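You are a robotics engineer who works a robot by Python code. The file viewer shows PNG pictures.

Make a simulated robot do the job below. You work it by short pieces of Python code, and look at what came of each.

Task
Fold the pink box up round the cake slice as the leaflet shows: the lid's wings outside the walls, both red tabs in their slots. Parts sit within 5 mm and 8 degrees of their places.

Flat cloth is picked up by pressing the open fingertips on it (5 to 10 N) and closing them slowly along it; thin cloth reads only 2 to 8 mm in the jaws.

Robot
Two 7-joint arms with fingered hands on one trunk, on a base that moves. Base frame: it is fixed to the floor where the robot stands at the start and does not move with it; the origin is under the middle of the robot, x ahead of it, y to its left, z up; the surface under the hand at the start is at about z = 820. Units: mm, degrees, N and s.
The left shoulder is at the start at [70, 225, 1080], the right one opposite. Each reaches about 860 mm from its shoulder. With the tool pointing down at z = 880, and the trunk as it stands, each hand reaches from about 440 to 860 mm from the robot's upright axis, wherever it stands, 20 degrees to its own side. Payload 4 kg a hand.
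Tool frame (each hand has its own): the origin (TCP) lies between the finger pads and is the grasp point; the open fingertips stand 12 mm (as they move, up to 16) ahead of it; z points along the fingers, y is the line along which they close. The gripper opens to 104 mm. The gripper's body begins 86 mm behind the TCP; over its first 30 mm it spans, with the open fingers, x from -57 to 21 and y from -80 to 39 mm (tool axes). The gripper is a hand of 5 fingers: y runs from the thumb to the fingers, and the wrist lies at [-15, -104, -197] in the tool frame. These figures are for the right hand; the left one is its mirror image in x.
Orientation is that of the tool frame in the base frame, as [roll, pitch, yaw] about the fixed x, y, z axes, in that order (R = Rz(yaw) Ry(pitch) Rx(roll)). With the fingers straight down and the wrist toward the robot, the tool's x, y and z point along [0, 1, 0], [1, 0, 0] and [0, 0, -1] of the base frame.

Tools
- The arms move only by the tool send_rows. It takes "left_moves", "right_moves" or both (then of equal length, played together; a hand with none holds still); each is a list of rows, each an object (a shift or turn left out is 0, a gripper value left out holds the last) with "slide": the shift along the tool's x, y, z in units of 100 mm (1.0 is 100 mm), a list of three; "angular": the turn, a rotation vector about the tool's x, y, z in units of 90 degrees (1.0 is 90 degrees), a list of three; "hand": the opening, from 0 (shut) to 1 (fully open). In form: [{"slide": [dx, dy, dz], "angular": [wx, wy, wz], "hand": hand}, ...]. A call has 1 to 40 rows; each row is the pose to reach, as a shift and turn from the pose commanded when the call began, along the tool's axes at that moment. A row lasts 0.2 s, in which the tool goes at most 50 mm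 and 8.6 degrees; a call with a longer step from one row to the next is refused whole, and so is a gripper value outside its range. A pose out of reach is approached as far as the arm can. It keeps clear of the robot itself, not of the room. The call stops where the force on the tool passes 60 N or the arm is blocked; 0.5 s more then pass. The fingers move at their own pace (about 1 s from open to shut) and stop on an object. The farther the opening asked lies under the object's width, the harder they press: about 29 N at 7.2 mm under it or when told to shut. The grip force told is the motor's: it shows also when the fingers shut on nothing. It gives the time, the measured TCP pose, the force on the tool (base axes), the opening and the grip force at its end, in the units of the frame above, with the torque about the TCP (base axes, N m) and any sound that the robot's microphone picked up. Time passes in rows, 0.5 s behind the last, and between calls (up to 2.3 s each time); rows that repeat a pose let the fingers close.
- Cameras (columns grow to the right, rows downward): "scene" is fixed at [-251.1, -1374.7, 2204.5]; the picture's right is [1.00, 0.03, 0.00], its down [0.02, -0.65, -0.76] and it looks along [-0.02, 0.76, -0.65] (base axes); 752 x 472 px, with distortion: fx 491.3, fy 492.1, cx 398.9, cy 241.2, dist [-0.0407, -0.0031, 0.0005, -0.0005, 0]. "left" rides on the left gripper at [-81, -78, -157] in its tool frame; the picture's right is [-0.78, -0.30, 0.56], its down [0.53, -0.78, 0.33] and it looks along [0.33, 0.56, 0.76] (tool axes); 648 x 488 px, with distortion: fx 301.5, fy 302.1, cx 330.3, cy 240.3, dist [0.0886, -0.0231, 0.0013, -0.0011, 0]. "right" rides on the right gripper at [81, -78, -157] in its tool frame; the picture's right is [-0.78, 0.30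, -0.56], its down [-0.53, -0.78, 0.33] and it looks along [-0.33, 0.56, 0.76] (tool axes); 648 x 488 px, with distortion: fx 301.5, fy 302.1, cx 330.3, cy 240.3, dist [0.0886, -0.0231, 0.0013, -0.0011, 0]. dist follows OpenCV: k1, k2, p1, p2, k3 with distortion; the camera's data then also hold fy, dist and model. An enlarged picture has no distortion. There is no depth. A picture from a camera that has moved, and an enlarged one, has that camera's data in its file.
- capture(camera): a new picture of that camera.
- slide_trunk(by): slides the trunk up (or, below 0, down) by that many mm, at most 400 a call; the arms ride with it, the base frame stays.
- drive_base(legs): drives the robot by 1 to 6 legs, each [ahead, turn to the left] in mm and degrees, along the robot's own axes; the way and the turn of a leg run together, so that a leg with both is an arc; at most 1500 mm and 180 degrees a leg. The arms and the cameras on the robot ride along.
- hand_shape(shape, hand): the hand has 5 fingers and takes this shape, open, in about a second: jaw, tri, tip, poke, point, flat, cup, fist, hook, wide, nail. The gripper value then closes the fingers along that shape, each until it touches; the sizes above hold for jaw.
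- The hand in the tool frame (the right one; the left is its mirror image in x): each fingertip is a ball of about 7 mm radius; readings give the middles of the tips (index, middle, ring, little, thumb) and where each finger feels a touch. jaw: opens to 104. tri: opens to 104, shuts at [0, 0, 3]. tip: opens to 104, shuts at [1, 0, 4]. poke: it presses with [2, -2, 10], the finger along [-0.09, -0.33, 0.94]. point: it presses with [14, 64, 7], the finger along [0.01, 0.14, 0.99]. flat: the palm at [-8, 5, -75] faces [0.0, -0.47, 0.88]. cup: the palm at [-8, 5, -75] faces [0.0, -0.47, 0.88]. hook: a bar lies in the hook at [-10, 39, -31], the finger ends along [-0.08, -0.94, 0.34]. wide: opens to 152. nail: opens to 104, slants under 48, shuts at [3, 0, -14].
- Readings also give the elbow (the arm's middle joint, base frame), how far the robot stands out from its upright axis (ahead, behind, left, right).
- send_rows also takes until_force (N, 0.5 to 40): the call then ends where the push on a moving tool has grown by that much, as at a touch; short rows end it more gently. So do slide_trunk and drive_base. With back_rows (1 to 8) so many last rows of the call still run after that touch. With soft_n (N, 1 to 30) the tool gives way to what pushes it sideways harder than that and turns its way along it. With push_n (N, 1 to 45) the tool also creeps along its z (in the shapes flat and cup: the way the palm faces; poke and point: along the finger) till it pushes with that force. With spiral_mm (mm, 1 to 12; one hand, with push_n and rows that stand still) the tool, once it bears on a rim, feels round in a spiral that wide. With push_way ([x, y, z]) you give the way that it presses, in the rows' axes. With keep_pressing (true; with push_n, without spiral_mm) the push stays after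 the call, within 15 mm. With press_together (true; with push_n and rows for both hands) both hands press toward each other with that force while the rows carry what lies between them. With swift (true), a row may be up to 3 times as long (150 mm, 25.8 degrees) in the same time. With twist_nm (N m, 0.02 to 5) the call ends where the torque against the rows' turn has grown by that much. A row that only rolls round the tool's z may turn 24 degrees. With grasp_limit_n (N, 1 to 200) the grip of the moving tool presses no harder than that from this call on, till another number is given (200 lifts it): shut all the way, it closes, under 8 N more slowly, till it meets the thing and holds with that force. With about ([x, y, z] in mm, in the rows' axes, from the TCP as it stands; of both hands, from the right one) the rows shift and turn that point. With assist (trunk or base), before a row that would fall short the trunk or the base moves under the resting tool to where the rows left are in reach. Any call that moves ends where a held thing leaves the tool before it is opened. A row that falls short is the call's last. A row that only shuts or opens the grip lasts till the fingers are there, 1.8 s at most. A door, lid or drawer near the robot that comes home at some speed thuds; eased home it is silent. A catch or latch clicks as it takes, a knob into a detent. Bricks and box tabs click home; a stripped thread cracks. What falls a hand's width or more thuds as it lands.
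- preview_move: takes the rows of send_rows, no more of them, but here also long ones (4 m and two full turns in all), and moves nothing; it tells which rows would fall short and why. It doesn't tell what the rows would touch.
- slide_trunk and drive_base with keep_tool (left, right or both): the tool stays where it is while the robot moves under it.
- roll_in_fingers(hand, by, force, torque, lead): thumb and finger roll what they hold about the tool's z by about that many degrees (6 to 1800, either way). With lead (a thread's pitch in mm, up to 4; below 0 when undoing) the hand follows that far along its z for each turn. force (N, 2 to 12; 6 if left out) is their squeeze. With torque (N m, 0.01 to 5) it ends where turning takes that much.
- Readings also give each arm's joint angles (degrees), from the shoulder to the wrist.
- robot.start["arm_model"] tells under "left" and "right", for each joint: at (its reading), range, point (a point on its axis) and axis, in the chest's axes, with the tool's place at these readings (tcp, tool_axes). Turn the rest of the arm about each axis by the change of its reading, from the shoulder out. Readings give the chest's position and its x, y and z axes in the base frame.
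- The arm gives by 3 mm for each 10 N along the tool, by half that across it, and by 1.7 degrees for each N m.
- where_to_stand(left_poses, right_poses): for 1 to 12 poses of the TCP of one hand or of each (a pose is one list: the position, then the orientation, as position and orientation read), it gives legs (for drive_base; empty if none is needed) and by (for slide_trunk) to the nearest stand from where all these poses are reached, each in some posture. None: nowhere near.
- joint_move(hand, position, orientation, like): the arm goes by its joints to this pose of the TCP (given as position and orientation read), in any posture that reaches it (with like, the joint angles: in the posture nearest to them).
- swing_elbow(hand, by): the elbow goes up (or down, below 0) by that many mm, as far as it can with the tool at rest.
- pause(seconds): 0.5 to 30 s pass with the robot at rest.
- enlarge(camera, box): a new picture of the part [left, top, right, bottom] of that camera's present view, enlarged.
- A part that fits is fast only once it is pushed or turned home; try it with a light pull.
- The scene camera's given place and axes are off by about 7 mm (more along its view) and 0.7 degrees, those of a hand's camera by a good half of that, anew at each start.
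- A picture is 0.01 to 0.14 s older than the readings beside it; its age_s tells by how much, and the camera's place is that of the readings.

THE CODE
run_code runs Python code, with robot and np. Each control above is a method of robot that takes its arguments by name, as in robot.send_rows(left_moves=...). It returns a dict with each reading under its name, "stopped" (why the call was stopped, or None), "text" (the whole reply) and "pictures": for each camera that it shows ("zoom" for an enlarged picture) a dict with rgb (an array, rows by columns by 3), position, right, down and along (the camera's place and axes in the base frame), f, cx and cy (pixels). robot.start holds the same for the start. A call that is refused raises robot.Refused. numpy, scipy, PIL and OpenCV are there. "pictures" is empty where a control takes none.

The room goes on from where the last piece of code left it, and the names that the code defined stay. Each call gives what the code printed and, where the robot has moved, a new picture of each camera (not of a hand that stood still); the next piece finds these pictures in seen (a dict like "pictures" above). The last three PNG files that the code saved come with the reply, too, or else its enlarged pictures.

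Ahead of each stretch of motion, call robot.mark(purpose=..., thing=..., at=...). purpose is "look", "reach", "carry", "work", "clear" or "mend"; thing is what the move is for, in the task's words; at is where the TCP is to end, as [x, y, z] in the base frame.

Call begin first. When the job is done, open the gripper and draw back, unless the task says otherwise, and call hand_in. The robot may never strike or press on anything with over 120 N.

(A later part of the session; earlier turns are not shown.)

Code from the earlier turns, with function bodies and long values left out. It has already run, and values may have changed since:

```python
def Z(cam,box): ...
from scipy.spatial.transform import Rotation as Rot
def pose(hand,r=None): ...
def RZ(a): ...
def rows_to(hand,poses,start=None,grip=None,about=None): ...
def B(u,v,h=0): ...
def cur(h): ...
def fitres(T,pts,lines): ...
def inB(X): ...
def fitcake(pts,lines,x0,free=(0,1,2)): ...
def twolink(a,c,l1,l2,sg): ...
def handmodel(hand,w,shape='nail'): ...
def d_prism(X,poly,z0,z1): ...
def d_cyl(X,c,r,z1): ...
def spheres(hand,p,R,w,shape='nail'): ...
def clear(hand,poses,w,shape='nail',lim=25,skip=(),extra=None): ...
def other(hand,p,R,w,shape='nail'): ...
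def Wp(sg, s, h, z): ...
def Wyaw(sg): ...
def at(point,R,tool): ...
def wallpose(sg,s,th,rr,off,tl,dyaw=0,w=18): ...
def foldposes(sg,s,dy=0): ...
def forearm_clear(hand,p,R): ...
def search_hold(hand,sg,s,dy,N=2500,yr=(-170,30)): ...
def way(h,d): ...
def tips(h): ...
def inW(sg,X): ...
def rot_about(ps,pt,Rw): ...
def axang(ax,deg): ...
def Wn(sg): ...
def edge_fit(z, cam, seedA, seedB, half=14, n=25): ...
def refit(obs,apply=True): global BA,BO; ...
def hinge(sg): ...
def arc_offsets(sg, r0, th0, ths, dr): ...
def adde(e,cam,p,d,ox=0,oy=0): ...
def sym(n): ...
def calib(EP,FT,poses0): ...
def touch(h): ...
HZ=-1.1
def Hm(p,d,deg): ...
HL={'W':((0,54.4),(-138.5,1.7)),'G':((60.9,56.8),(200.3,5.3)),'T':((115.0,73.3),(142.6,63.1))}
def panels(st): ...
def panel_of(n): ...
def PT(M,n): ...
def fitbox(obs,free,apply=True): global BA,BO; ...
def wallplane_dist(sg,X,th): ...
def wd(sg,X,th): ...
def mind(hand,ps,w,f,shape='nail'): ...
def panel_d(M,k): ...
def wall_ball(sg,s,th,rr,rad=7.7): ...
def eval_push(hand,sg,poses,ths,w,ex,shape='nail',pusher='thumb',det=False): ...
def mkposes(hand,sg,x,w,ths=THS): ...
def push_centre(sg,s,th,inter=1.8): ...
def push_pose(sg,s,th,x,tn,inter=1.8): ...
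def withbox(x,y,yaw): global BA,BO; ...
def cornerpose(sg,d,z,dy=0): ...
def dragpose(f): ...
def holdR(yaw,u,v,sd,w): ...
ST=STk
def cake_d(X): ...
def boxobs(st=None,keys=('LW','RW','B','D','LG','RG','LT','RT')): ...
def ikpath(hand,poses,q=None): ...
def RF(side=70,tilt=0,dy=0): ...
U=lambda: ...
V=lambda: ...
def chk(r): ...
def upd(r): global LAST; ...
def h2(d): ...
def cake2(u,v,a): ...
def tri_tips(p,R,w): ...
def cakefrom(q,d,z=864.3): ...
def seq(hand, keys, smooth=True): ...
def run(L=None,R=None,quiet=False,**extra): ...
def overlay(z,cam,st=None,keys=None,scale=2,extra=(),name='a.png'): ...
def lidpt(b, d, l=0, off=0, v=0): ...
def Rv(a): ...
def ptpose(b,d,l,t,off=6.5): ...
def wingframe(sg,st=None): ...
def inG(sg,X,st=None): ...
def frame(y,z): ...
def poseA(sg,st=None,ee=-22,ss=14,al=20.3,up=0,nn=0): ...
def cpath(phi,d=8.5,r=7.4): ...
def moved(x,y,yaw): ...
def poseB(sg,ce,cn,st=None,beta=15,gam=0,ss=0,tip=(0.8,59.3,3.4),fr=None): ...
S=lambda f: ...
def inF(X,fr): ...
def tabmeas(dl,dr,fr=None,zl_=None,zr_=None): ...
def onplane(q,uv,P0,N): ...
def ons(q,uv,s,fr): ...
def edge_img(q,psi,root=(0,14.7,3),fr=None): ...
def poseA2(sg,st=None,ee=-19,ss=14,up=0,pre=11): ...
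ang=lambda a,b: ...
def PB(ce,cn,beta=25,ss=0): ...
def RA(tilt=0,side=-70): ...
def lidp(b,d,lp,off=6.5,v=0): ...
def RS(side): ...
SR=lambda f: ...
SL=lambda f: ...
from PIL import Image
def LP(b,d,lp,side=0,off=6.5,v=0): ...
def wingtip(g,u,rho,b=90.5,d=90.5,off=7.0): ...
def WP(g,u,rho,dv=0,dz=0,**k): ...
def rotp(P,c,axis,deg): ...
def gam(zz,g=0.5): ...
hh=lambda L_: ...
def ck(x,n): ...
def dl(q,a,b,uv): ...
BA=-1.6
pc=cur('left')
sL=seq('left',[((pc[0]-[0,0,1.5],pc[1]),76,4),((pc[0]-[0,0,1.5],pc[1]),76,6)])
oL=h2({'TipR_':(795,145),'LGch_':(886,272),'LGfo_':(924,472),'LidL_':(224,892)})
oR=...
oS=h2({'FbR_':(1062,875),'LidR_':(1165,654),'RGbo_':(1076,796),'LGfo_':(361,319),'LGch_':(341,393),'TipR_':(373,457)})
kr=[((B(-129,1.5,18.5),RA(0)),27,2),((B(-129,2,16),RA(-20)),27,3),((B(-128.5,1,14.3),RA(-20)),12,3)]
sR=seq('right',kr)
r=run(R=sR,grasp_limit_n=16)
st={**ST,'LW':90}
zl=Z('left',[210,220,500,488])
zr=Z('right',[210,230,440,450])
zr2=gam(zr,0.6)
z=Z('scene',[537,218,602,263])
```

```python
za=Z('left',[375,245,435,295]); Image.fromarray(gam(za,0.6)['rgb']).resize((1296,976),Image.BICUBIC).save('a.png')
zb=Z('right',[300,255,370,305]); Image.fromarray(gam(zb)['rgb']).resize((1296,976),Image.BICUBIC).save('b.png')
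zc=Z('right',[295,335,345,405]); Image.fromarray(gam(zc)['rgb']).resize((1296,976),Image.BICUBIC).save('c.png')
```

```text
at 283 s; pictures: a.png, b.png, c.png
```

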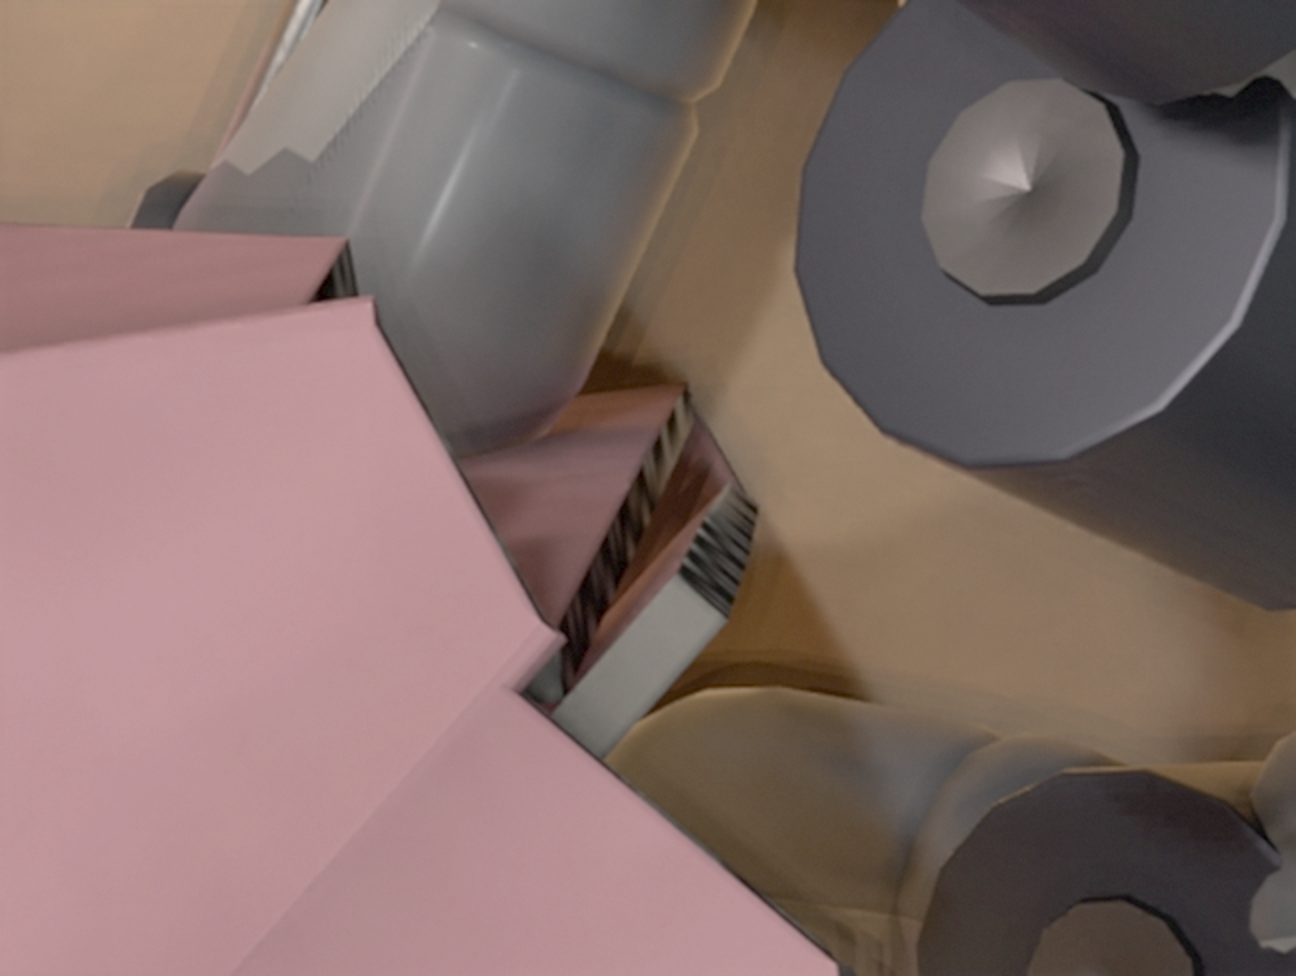

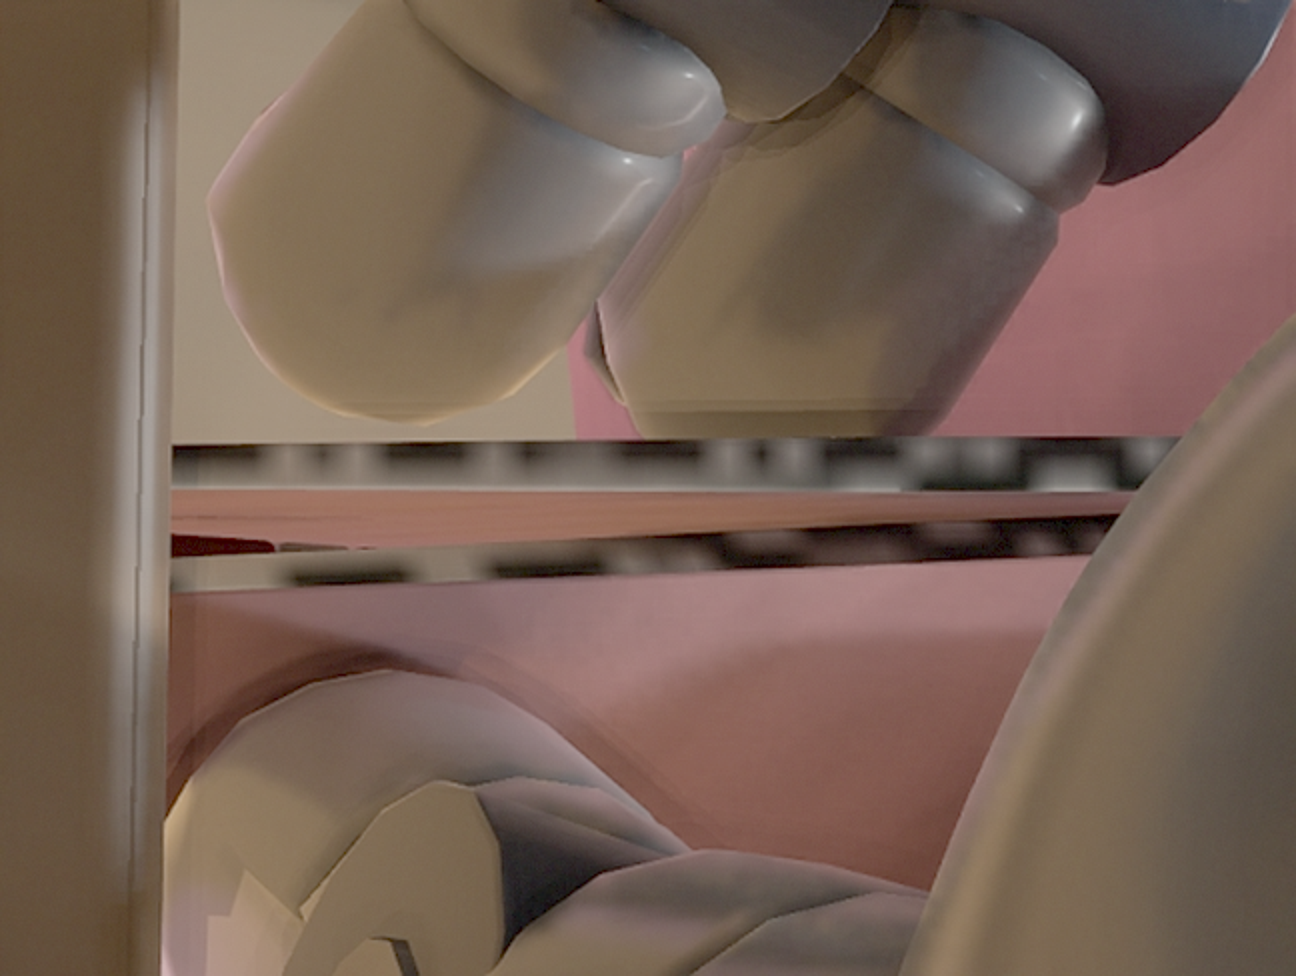

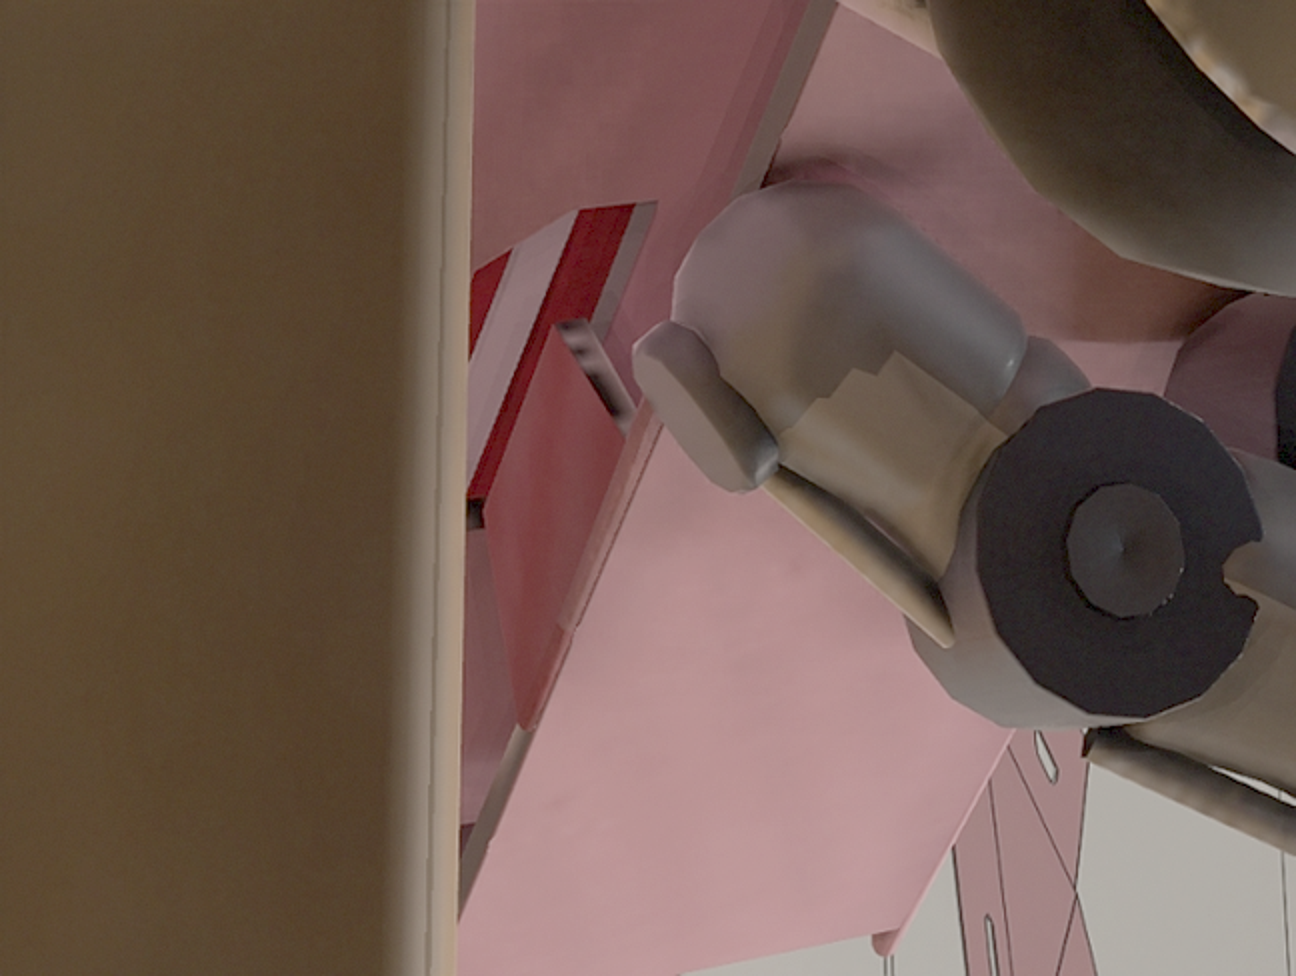

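```python
pc=cur('left'); print(pc[0],pose('left')[0])
pr_=cur('right')
sL=seq('left',[((pc[0]+[-0.5,0,1.8],pc[1]),76,2),((pc[0]+[-3.2,0,2.0],pc[1]),76,3)])
sR=seq('right',[((pr_[0]+[0,-0.5,1.0],pr_[1]),29,2),((pr_[0]+[0,-0.5,1.0],pr_[1]),29,3)])
robot.mark(purpose='mend',thing='pink box walls (let the right wall spring back under the lid)',at=sL[0][-1][0].tolist())
r=run(L=(sL[0],None),R=sR)
print([inB(t) for t in tips('right')],[inB(t) for t in tips('left')])
za=Z('left',[355,230,455,315]); Image.fromarray(gam(za,0.6)['rgb']).resize((1296,976),Image.BICUBIC).save('a.png')
zr=Z('right',[270,240,400,420]); zr2=gam(zr,0.55); overlay(zr2,'right',st,keys=['LW','RW'],name='b.png')
z=Z('scene',[537,218,602,263]); _=overlay(z,'scene',st,name='c.png')
```

```text
[363.22457459 168.42927579 865.86095467] [362.2 167.8 867.3]
time: 285.2 | left_position: [358.0, 168.7, 868.3] | left_orientation: [-159.1, 6.1, 0.8] | left_wrist_force: [-0.1, 0.0, 2.6] | left_torque: [0.08, 0.03, -0.05] | left_grip_width: 67.3 | left_grip_force: 1.1 | left_fingertips: [[-0.1, 33.9, 4.1], [7.9, -3.8, -53.0], [25.0, -5.5, -61.4], [36.6, -7.0, -66.7], [1.5, -49.2, 3.3]] | left_touch: [[2.1, 28.2, 7.1], -, -, -, [3.5, -45.8, 8.5]] | left_joint angles: [75.8, 11.7, -101.7, 84.2, 89.5, -61.5, -22.9] | right_position: [320.6, 168.0, 837.5] | right_orientation: [132.8, 62.0, 134.9] | right_wrist_force: [0.6, 0.0, 0.1] | right_torque: [0.01, 0.01, -0.05] | right_grip_width: 29.1 | right_grip_force: 0.0 | right_fingertips: [[8.5, 20.0, 3.2], [-8.7, 21.0, 4.6], [-24.4, -6.3, -56.0], [-37.0, -8.3, -63.6], [0.1, -20.9, 2.8]] | right_joint angles: [28.1, 37.6, -100.5, 106.6, -78.9, -56.9, 53.6] | left joints allow a turn about the tool's z of: [80.0, -150.0] | right joints allow a turn about the tool's z of: [150.0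, -190.0] | heard: click
[array([-129.6,   22.3,   13.7]), array([-122.4,   17.8,   28.7]), array([-174. ,  -20.1,   52.5]), array([-176.8,  -26.9,   65.4]), array([-127. ,  -18.9,    7.1])] [array([-92.9, -28.1,  30.3]), array([-78.4, -12.7,  95.8]), array([-60.5, -13.3, 102.4]), array([-48.3, -13.3, 106.7]), array([-91.2,  49.4,  60.3])]
at 285 s; pictures: scene, right, left, a.png, b.png, c.png
```

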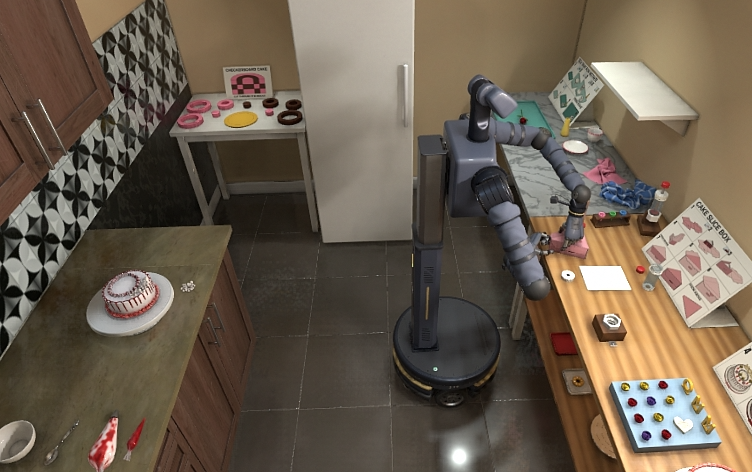

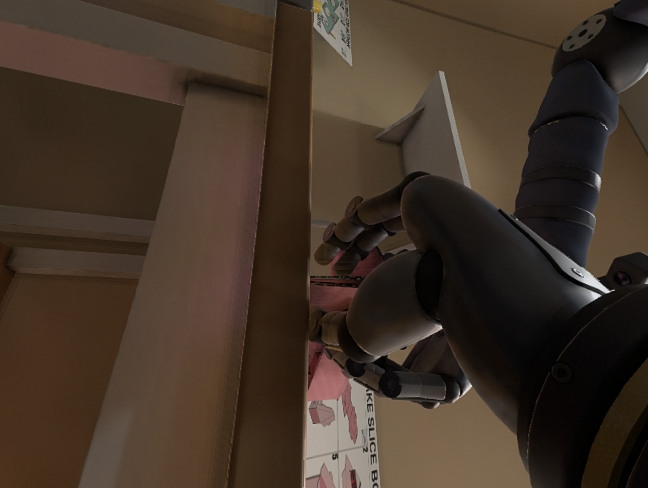

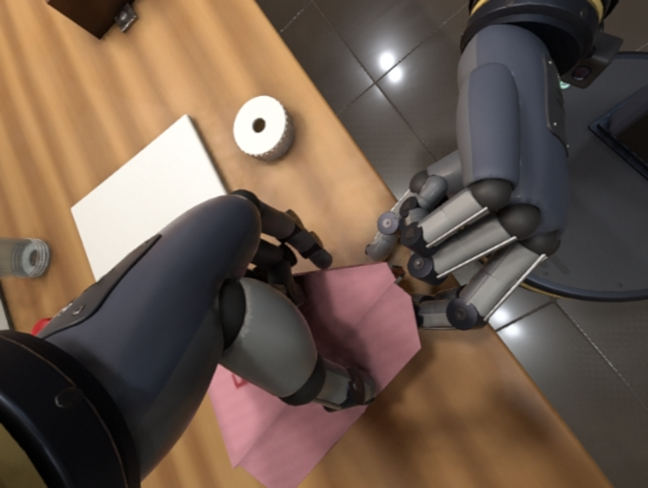

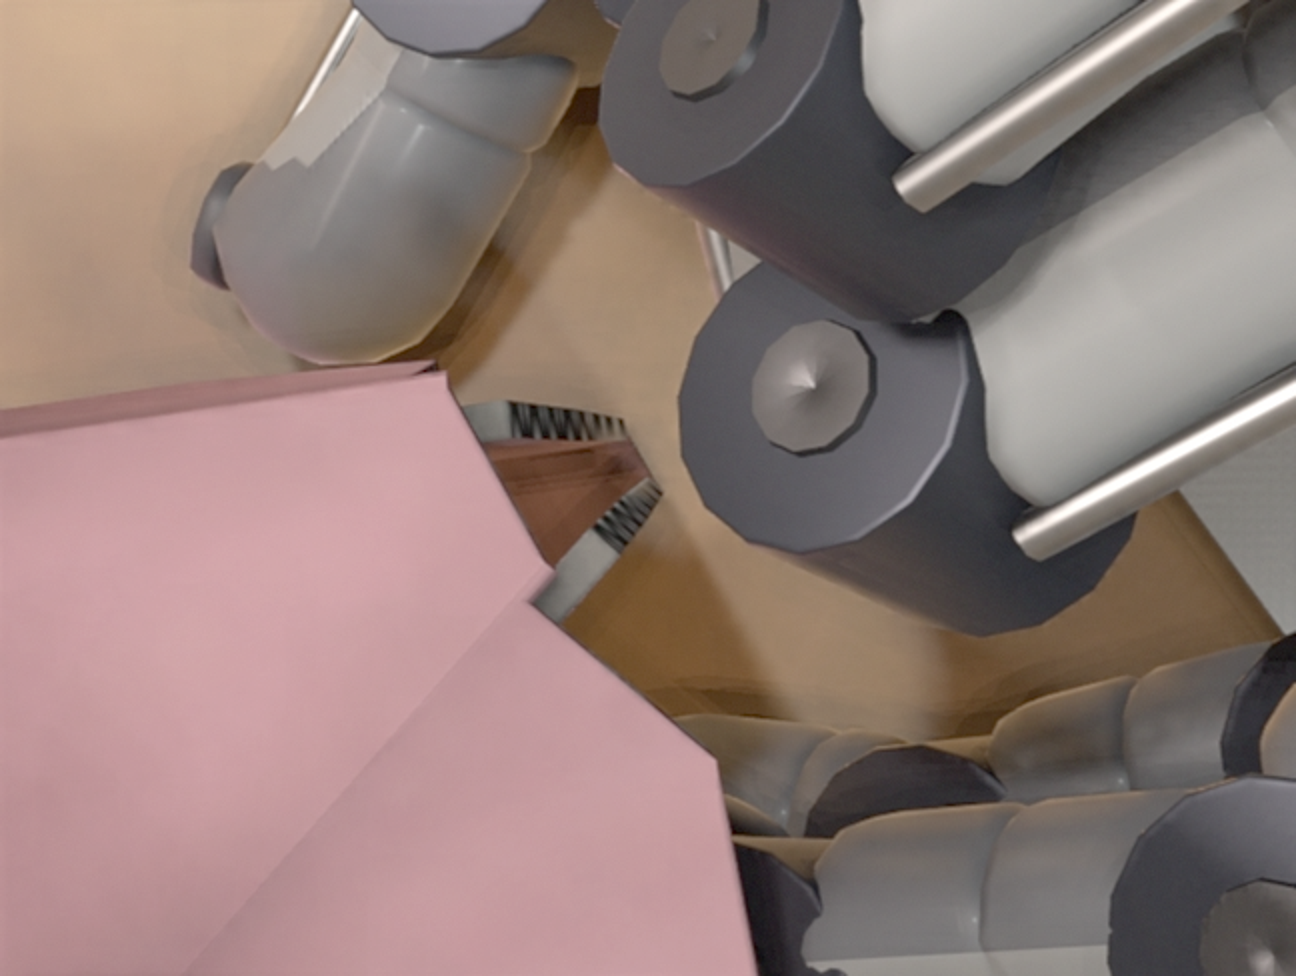

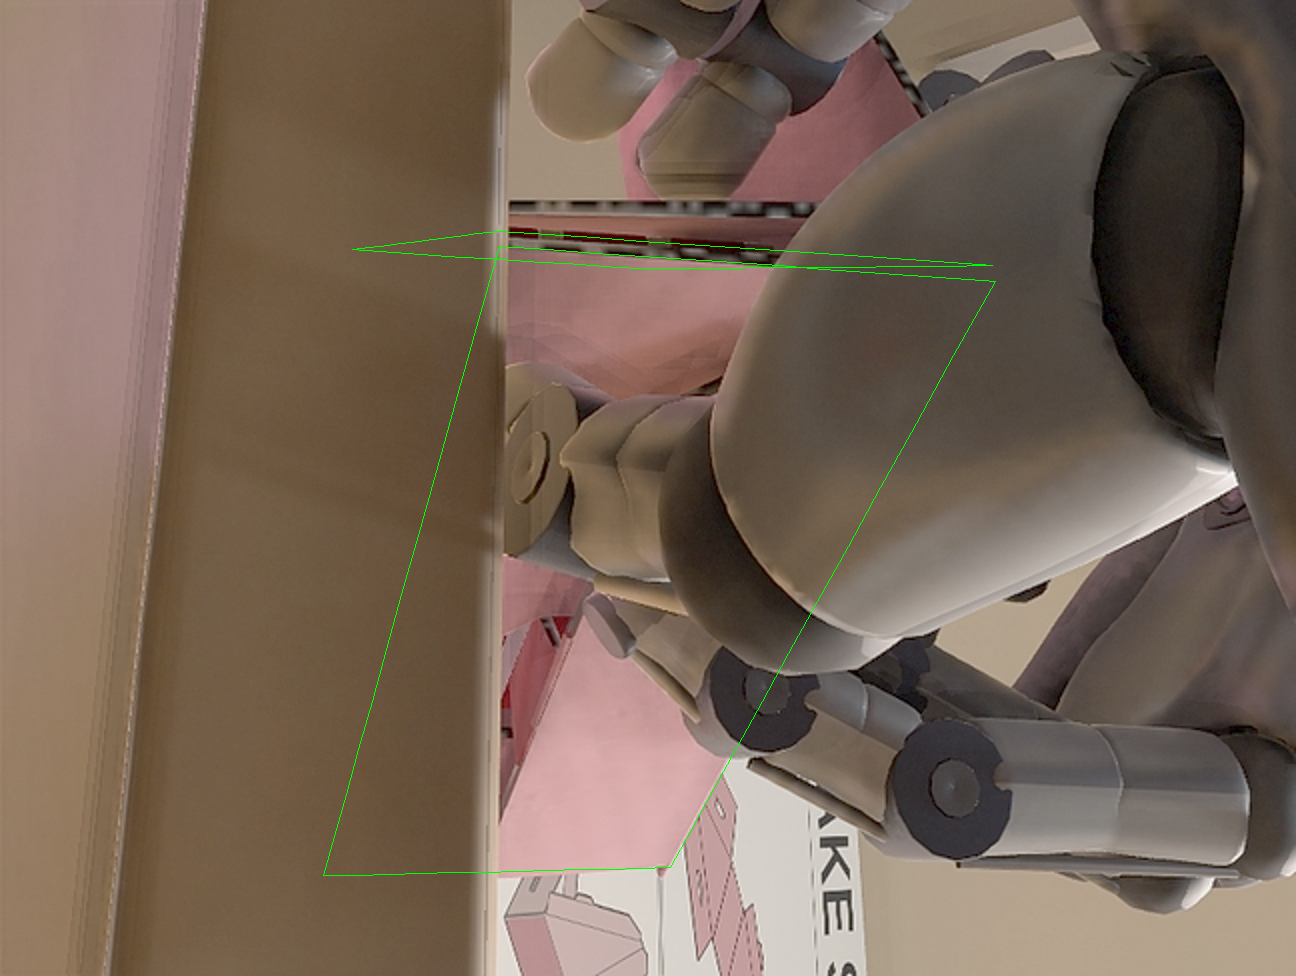

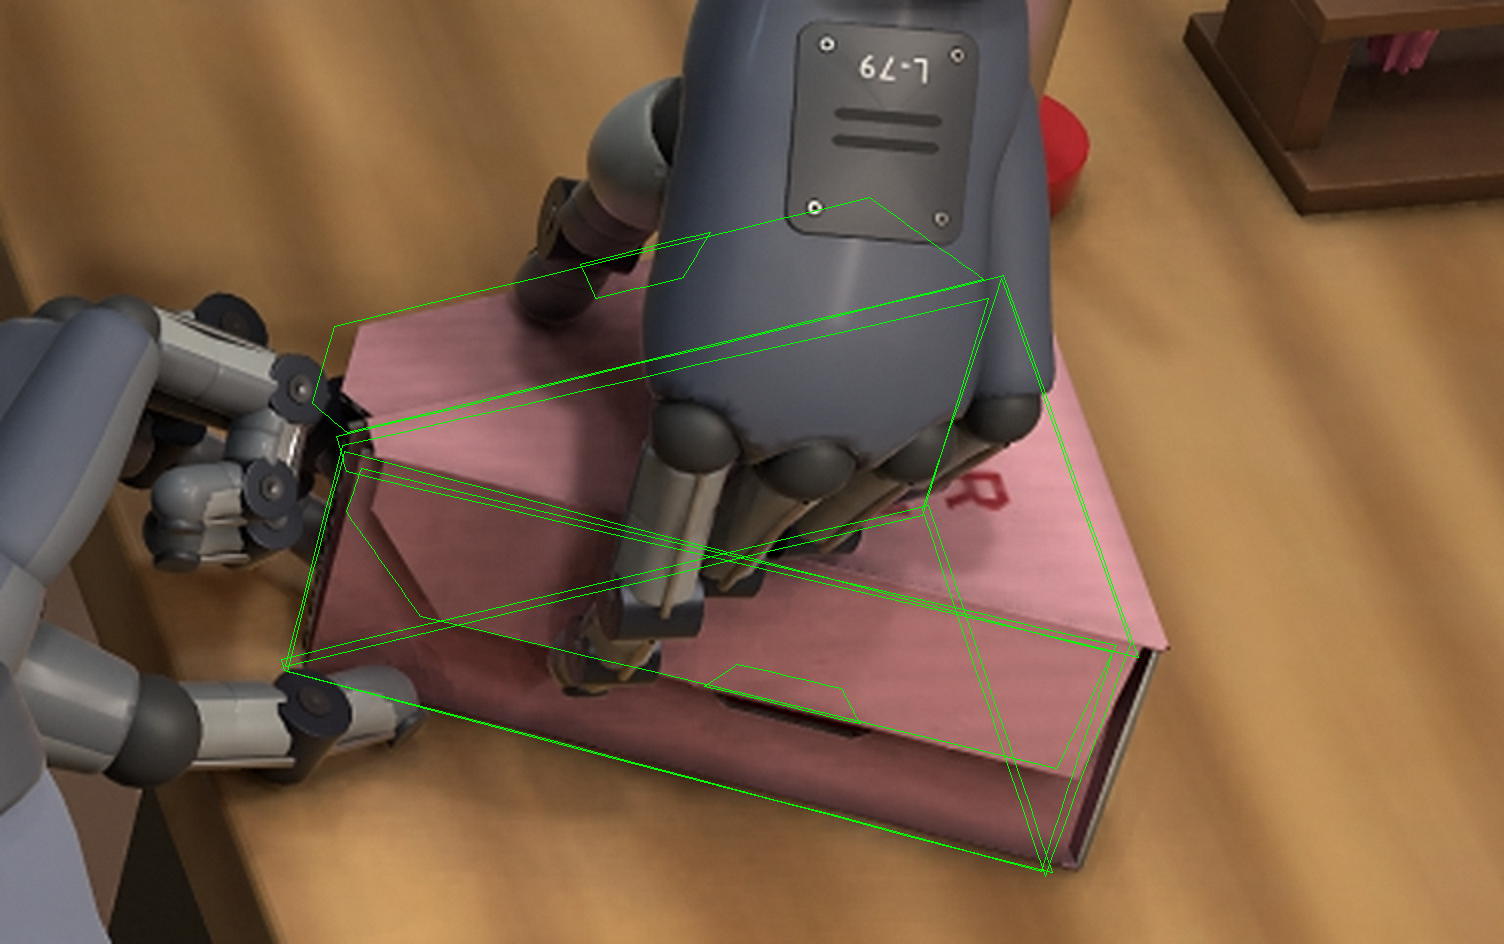

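```python
oa=h2({'TipR_':(446,373),'TipL_':(553,570),'LGch_':(715,760),'RWfo_':(506,401),'RWfo':(512,440),'LWfo':(594,528),'LWfo_':(619,553),'apexL_':(661,493),'apexR_':(625,421)})
pl=seen['left']
oL=h2({'LidL_':(466,932),'LGfo_':(842,691)})
fitbox([(za,'left',oa,0,0),(pl,'left',oL,0,0)],['x','y','yaw','B','D','LG','LW','RW'],apply=True)
print([inB(t) for t in tips('right')],[inB(t) for t in tips('left')],inB(pose('right')[0]),inB(cur('right')[0]))
M=panels(ST)
X=np.array(tips('right')); print('middle to LW',panel_d(M,'LW')(X[:2])-7,'thumb to RW',panel_d(M,'RW')(X[4:])-7)
X=np.array(tips('left')); print('left: index to RG',panel_d(M,'RG')(X[:1])-7,'thumb to LG',panel_d(M,'LG')(X[4:])-7)
```

```text
{'x': '451.3±0.3', 'y': '165.2±0.4', 'yaw': '-1.9±0.2', 'B': '88.3±0.6', 'D': '89.6±2.2', 'LG': '22.0±3.6', 'LW': '86.5±0.5', 'RW': '89.8±0.5'} res [-0.3, -0.4, -0.2, -0.2, 0.8, -0.2, -0.2, -0.1, -0.2, 0.2, -0.5, 0.1, 0.0, 0.4, 0.2, -1.0, 0.9, 0.7, -0.4, 0.2, -0.0, -0.0]
[array([-130.8,   20.3,   13.7]), array([-123.6,   15.9,   28.7]), array([-174.9,  -22.3,   52.5]), array([-177.7,  -29.2,   65.4]), array([-128. ,  -20.8,    7.1])] [array([-93.7, -29.9,  30.3]), array([-79.3, -14.4,  95.8]), array([-61.4, -14.9, 102.4]), array([-49.3, -14.7, 106.7]), array([-92.6,  47.6,  60.3])] [-130.7   -1.6   15.3] [-129.5   -1.5   15.3]
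middle to LW [ 5.61294752 -2.00147232] thumb to RW [5.98620776]
left: index to RG [-0.67540585] thumb to LG [-1.77975499]
at 285 s; pictures: none, as the robot has not moved
```

```python
ST.update(D=92,LG=12)
pr_=cur('right')
sR=seq('right',[((pr_[0]+[0,1.5,-1.2],pr_[1]),16,3),((pr_[0]+[0,1.5,-1.2],pr_[1]),16,2)])
robot.mark(purpose='work',thing='left wall of the pink box (press upright under the lid)',at=sR[0][-1][0].tolist())
r=run(R=sR,grasp_limit_n=9)
print([inB(t) for t in tips('right')],[inB(t) for t in tips('left')],r['left_wrist_force'],r.get('left_touch'),r['left_grip_width'],r['left_fingertips'])
za=Z('left',[355,230,455,315]); Image.fromarray(gam(za,0.6)['rgb']).resize((1296,976),Image.BICUBIC).save('a.png')
zr=Z('right',[270,240,400,420]); zr2=gam(zr,0.55); overlay(zr2,'right',{**ST,'LW':90},keys=['LW','RW'],name='b.png')
```

```text
time: 287.1 | right_position: [319.4, 170.8, 836.6] | right_orientation: [133.2, 62.0, 135.2] | right_wrist_force: [0.4, -3.3, -0.3] | right_mean force: [-1.2, -2.3, 0.76] | right_torque: [-0.07, 0.0, -0.02] | right_grip_width: 20.0 | right_grip_force: 9.3 | right_fingertips: [[7.8, 12.9, 2.0], [-8.7, 17.6, 4.1], [-24.7, -4.9, -65.7], [-36.7, -5.2, -70.4], [0.7, -13.2, 2.0]] | right_touch: [-, [-11.4, 12.0, 4.8], -, -, [0.6, -8.2, 3.8]] | right_joint angles: [28.0, 37.4, -100.4, 106.4, -78.8, -57.0, 53.4] | right joints allow a turn about the tool's z of: [150.0, -180.0]
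[array([-132.9,   16. ,   11.3]), array([-125.3,   15.4,   26.8]), array([-185.1,  -19.5,   55.6]), array([-185.5,  -24.2,   67.6]), array([-130.3,  -10.8,    8.6])] [array([-93.3, -41.3,  26.2]), array([-78.5, -12.9,  89.4]), array([-60.5, -12.3,  97.5]), array([-48.8, -13.3, 102.7]), array([-92.2,  44.5,  60.5])] [0.9, 1.2, 4.7] [None, [13.3, 20.2, -23.4], [30.6, 25.4, -26.6], None, [1.0, -43.1, 8.0]] 79.0 [[-0.6, 45.0, 4.3], [8.8, -3.8, -46.1], [25.9, -7.2, -55.5], [37.0, -8.0, -62.0], [0.9, -47.4, 2.5]]
at 287 s; pictures: scene, right, left, a.png, b.png
```

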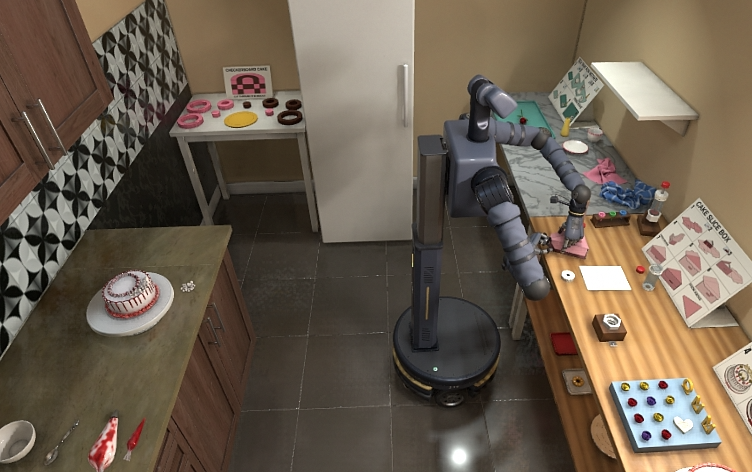

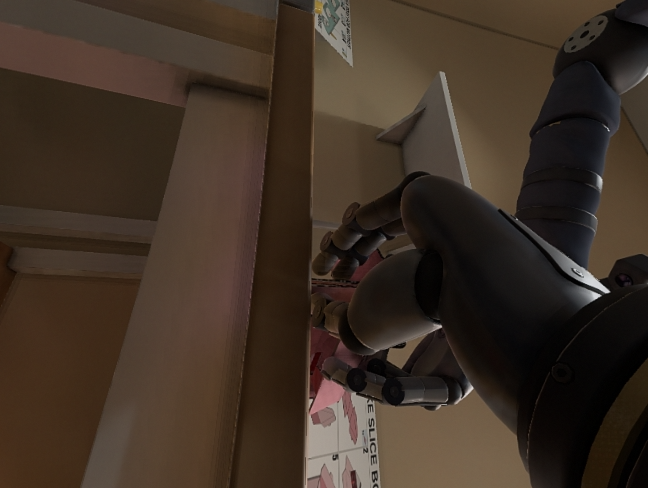

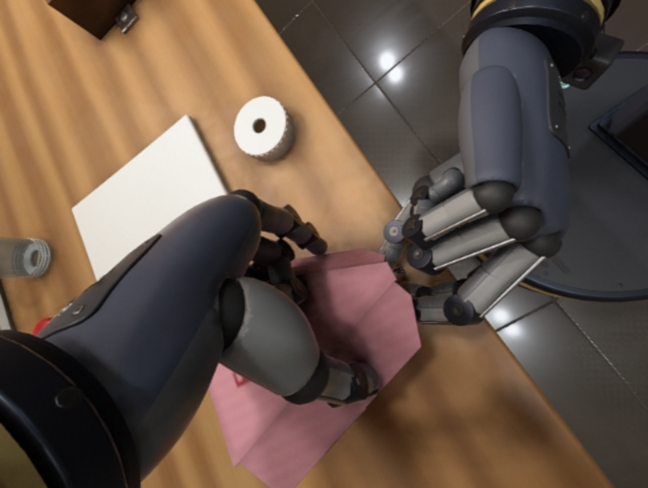

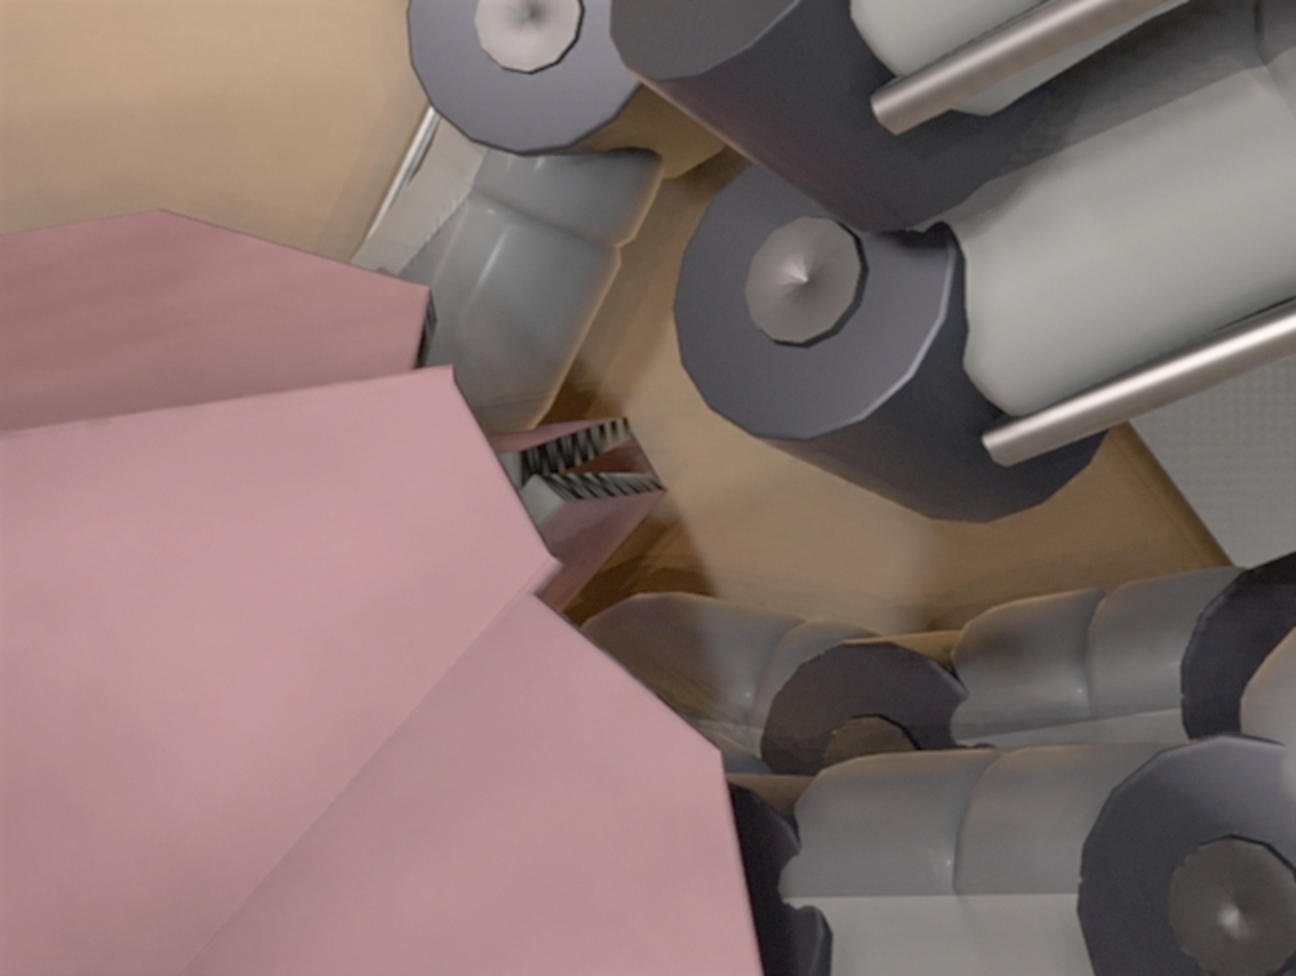

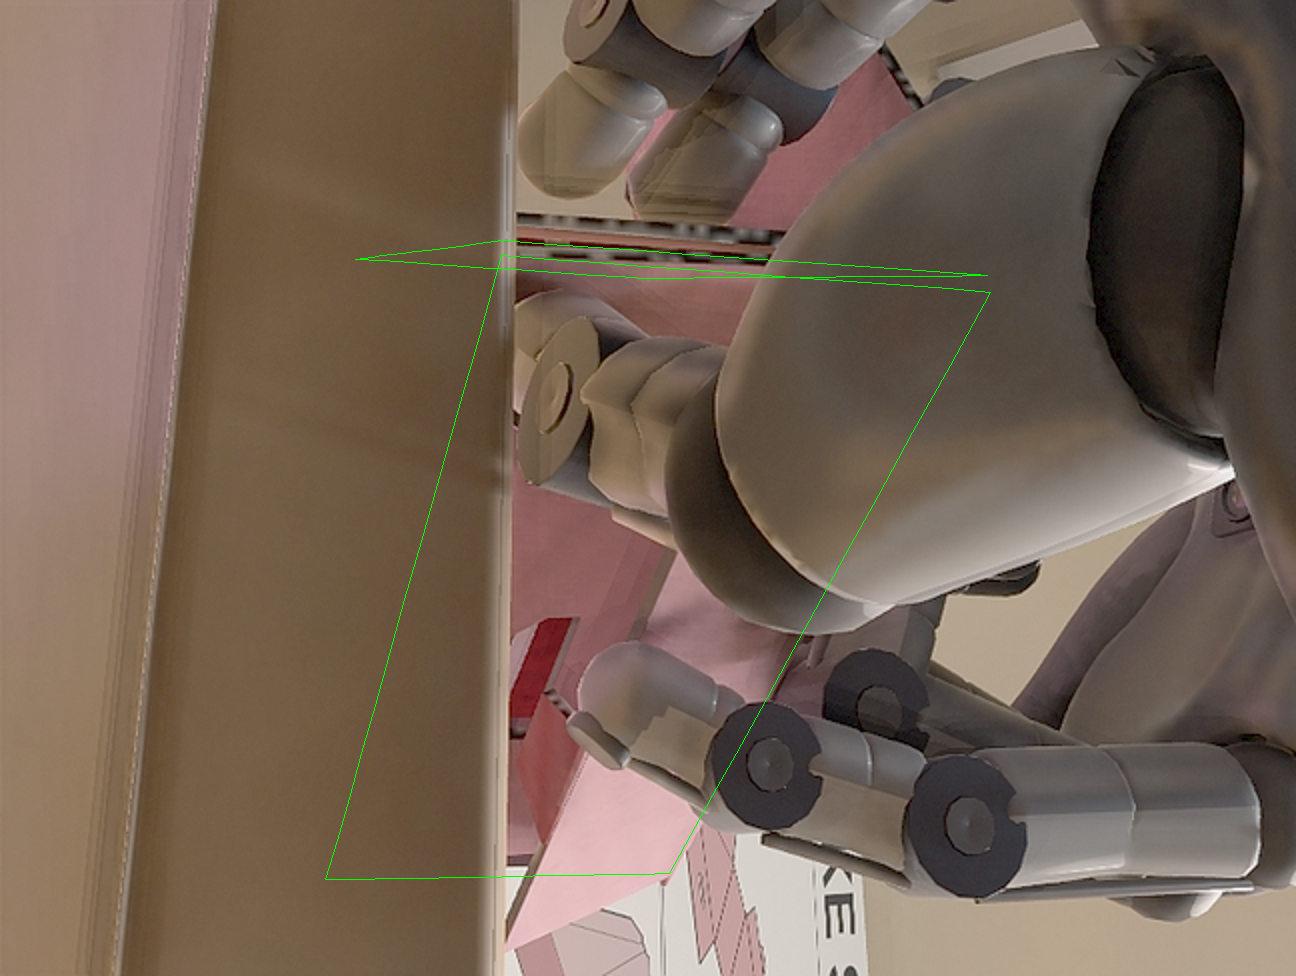

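```python
ST.update(LW=91,RW=92,RG=67,LG=13)
Pm=pose('left'); Pc=cur('left'); print(inB(Pm[0]),inB(Pc[0]))
kc_t=np.array([12.5,17,-31.8]); kc=Pm[0]+Pm[1]@kc_t; print('knuckle centre',inB(kc))
Rup=RS(0); rv=Rot.from_matrix(Rup@Pm[1].T).as_rotvec(); print(np.degrees(rv).round(1))
def rock(f,dz=0,du=0,dv=0):
    R=Rot.from_rotvec(rv*f).as_matrix()@Pm[1]
    roll=9*np.cross(rv*f,[0,0,1])
    return (kc+roll+RZ(BA)@np.array([du,dv,dz])-R@kc_t,R)
def gamma_of(X):
    a,c=np.array(HL['G'][0]),np.array(HL['G'][1]); s=(c-a)/np.linalg.norm(c-a); e=np.array([-s[1],s[0]])
    q=np.linalg.inv(panels(ST)['D'])@np.r_[X,1]; h=(q[:2]-a)@e; dn=q[2]-HZ; d=np.hypot(h,dn)
    return round(np.degrees(np.arctan2(dn,h)+np.arcsin(8.1/d)),1),round(np.sqrt(d*d-8.1**2),1)
for f in (0,0.2,0.4,0.5,0.6,0.8,1):
    p,R=rock(f); T=p+R@np.array([0.9,-47.4,2.5]); I=p+R@np.array([-0.6,45,4.3]); print(f,inB(p),'thumb',inB(T),gamma_of(T),'index',inB(I))
```

```text
[-92.5  -0.7  46.1] [-91.3   0.2  45.7]
knuckle centre [-76.4 -27.2  68.3]
[-20.9  -5.7  -1.5]
0 [-92.5  -0.7  46.1] thumb [-92.2  44.5  60.5] (np.float64(19.1), np.float64(19.5)) index [-93.3 -41.3  26.2]
0.2 [-92.1  -1.7  43.9] thumb [-91.8  44.5  55. ] (np.float64(33.8), np.float64(19.7)) index [-92.7 -43.6  27. ]
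0.4 [-91.6  -2.8  41.8] thumb [-91.2  44.1  49.5] (np.float64(46.6), np.float64(21.0)) index [-92.1 -45.8  27.9]
0.5 [-91.3  -3.4  40.8] thumb [-90.9  43.7  46.9] (np.float64(52.1), np.float64(22.0)) index [-91.8 -46.9  28.5]
0.6 [-91.   -4.   39.9] thumb [-90.6  43.2  44.2] (np.float64(57.2), np.float64(23.1)) index [-91.5 -47.9  29.2]
0.8 [-90.5  -5.4  38.1] thumb [-89.8  42.   39. ] (np.float64(65.9), np.float64(25.8)) index [-91.  -50.   30.6]
1 [-89.9  -7.   36.5] thumb [-89.   40.4  34. ] (np.float64(73.0), np.float64(28.8)) index [-90.5 -52.   32.2]
at 287 s; pictures: none, as the robot has not moved
```

```python
kl=[(rock(0.15,-2.2,0,1.2),76,2),(rock(0.44,-3.2,-0.5,2.2),76,4)]
sL=seq('left',kl)
robot.mark(purpose='work',thing="lid's left wing (fold down outside the wall)",at=kl[-1][0][0].tolist())
r=run(L=(sL[0],None))
print([inB(t) for t in tips('right')],[inB(t) for t in tips('left')],r['right_wrist_force'],r.get('right_touch'),gamma_of(tips('left')[4]))
st={**ST,'LG':45}
zl=Z('left',[210,220,500,488]); overlay(zl,'left',st,name='a.png')
zr=Z('right',[270,220,400,420]); zr2=gam(zr,0.55); overlay(zr2,'right',st,name='b.png')
z=Z('scene',[537,218,602,263]); _=overlay(z,'scene',st,name='c.png')
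```

```text
time: 288.9 | left_position: [358.4, 167.1, 862.6] | left_orientation: [-168.0, 3.4, -0.7] | left_wrist_force: [-0.1, 1.4, 7.2] | left_torque: [0.08, -0.04, -0.03] | left_grip_width: 77.0 | left_grip_force: 0.0 | left_fingertips: [[-0.6, 45.0, 4.3], [9.3, -4.9, -47.8], [24.5, -6.7, -54.8], [36.4, -8.0, -61.9], [0.4, -45.7, 3.5]] | left_touch: [[2.8, 38.9, 3.6], [12.1, 18.2, -23.0], -, -, [2.7, -41.6, 5.9]] | left_joint angles: [72.6, 17.5, -99.3, 88.6, 88.0, -53.9, -27.2] | left joints allow a turn about the tool's z of: [100.0, -190.0]
[array([-131.6,   14.9,    9.9]), array([-123.9,   16.2,   25.6]), array([-183.2,  -17.3,   55.1]), array([-184.3,  -22.8,   66.1]), array([-128.4,   -9.6,    9.1])] [array([-93.3, -44.4,  26.9]), array([-80.6,  -6.1,  87.5]), array([-65. ,  -5.5,  93.8]), array([-52.7,  -5.4, 100.3]), array([-93.1,  44.2,  46.4])] [-1.1, -0.7, -0.1] [None, [-11.8, 13.3, 6.6], None, None, [2.0, -7.5, 4.8]] (np.float64(50.4), np.float64(23.3))
at 289 s; pictures: scene, right, left, a.png, b.png, c.png
```

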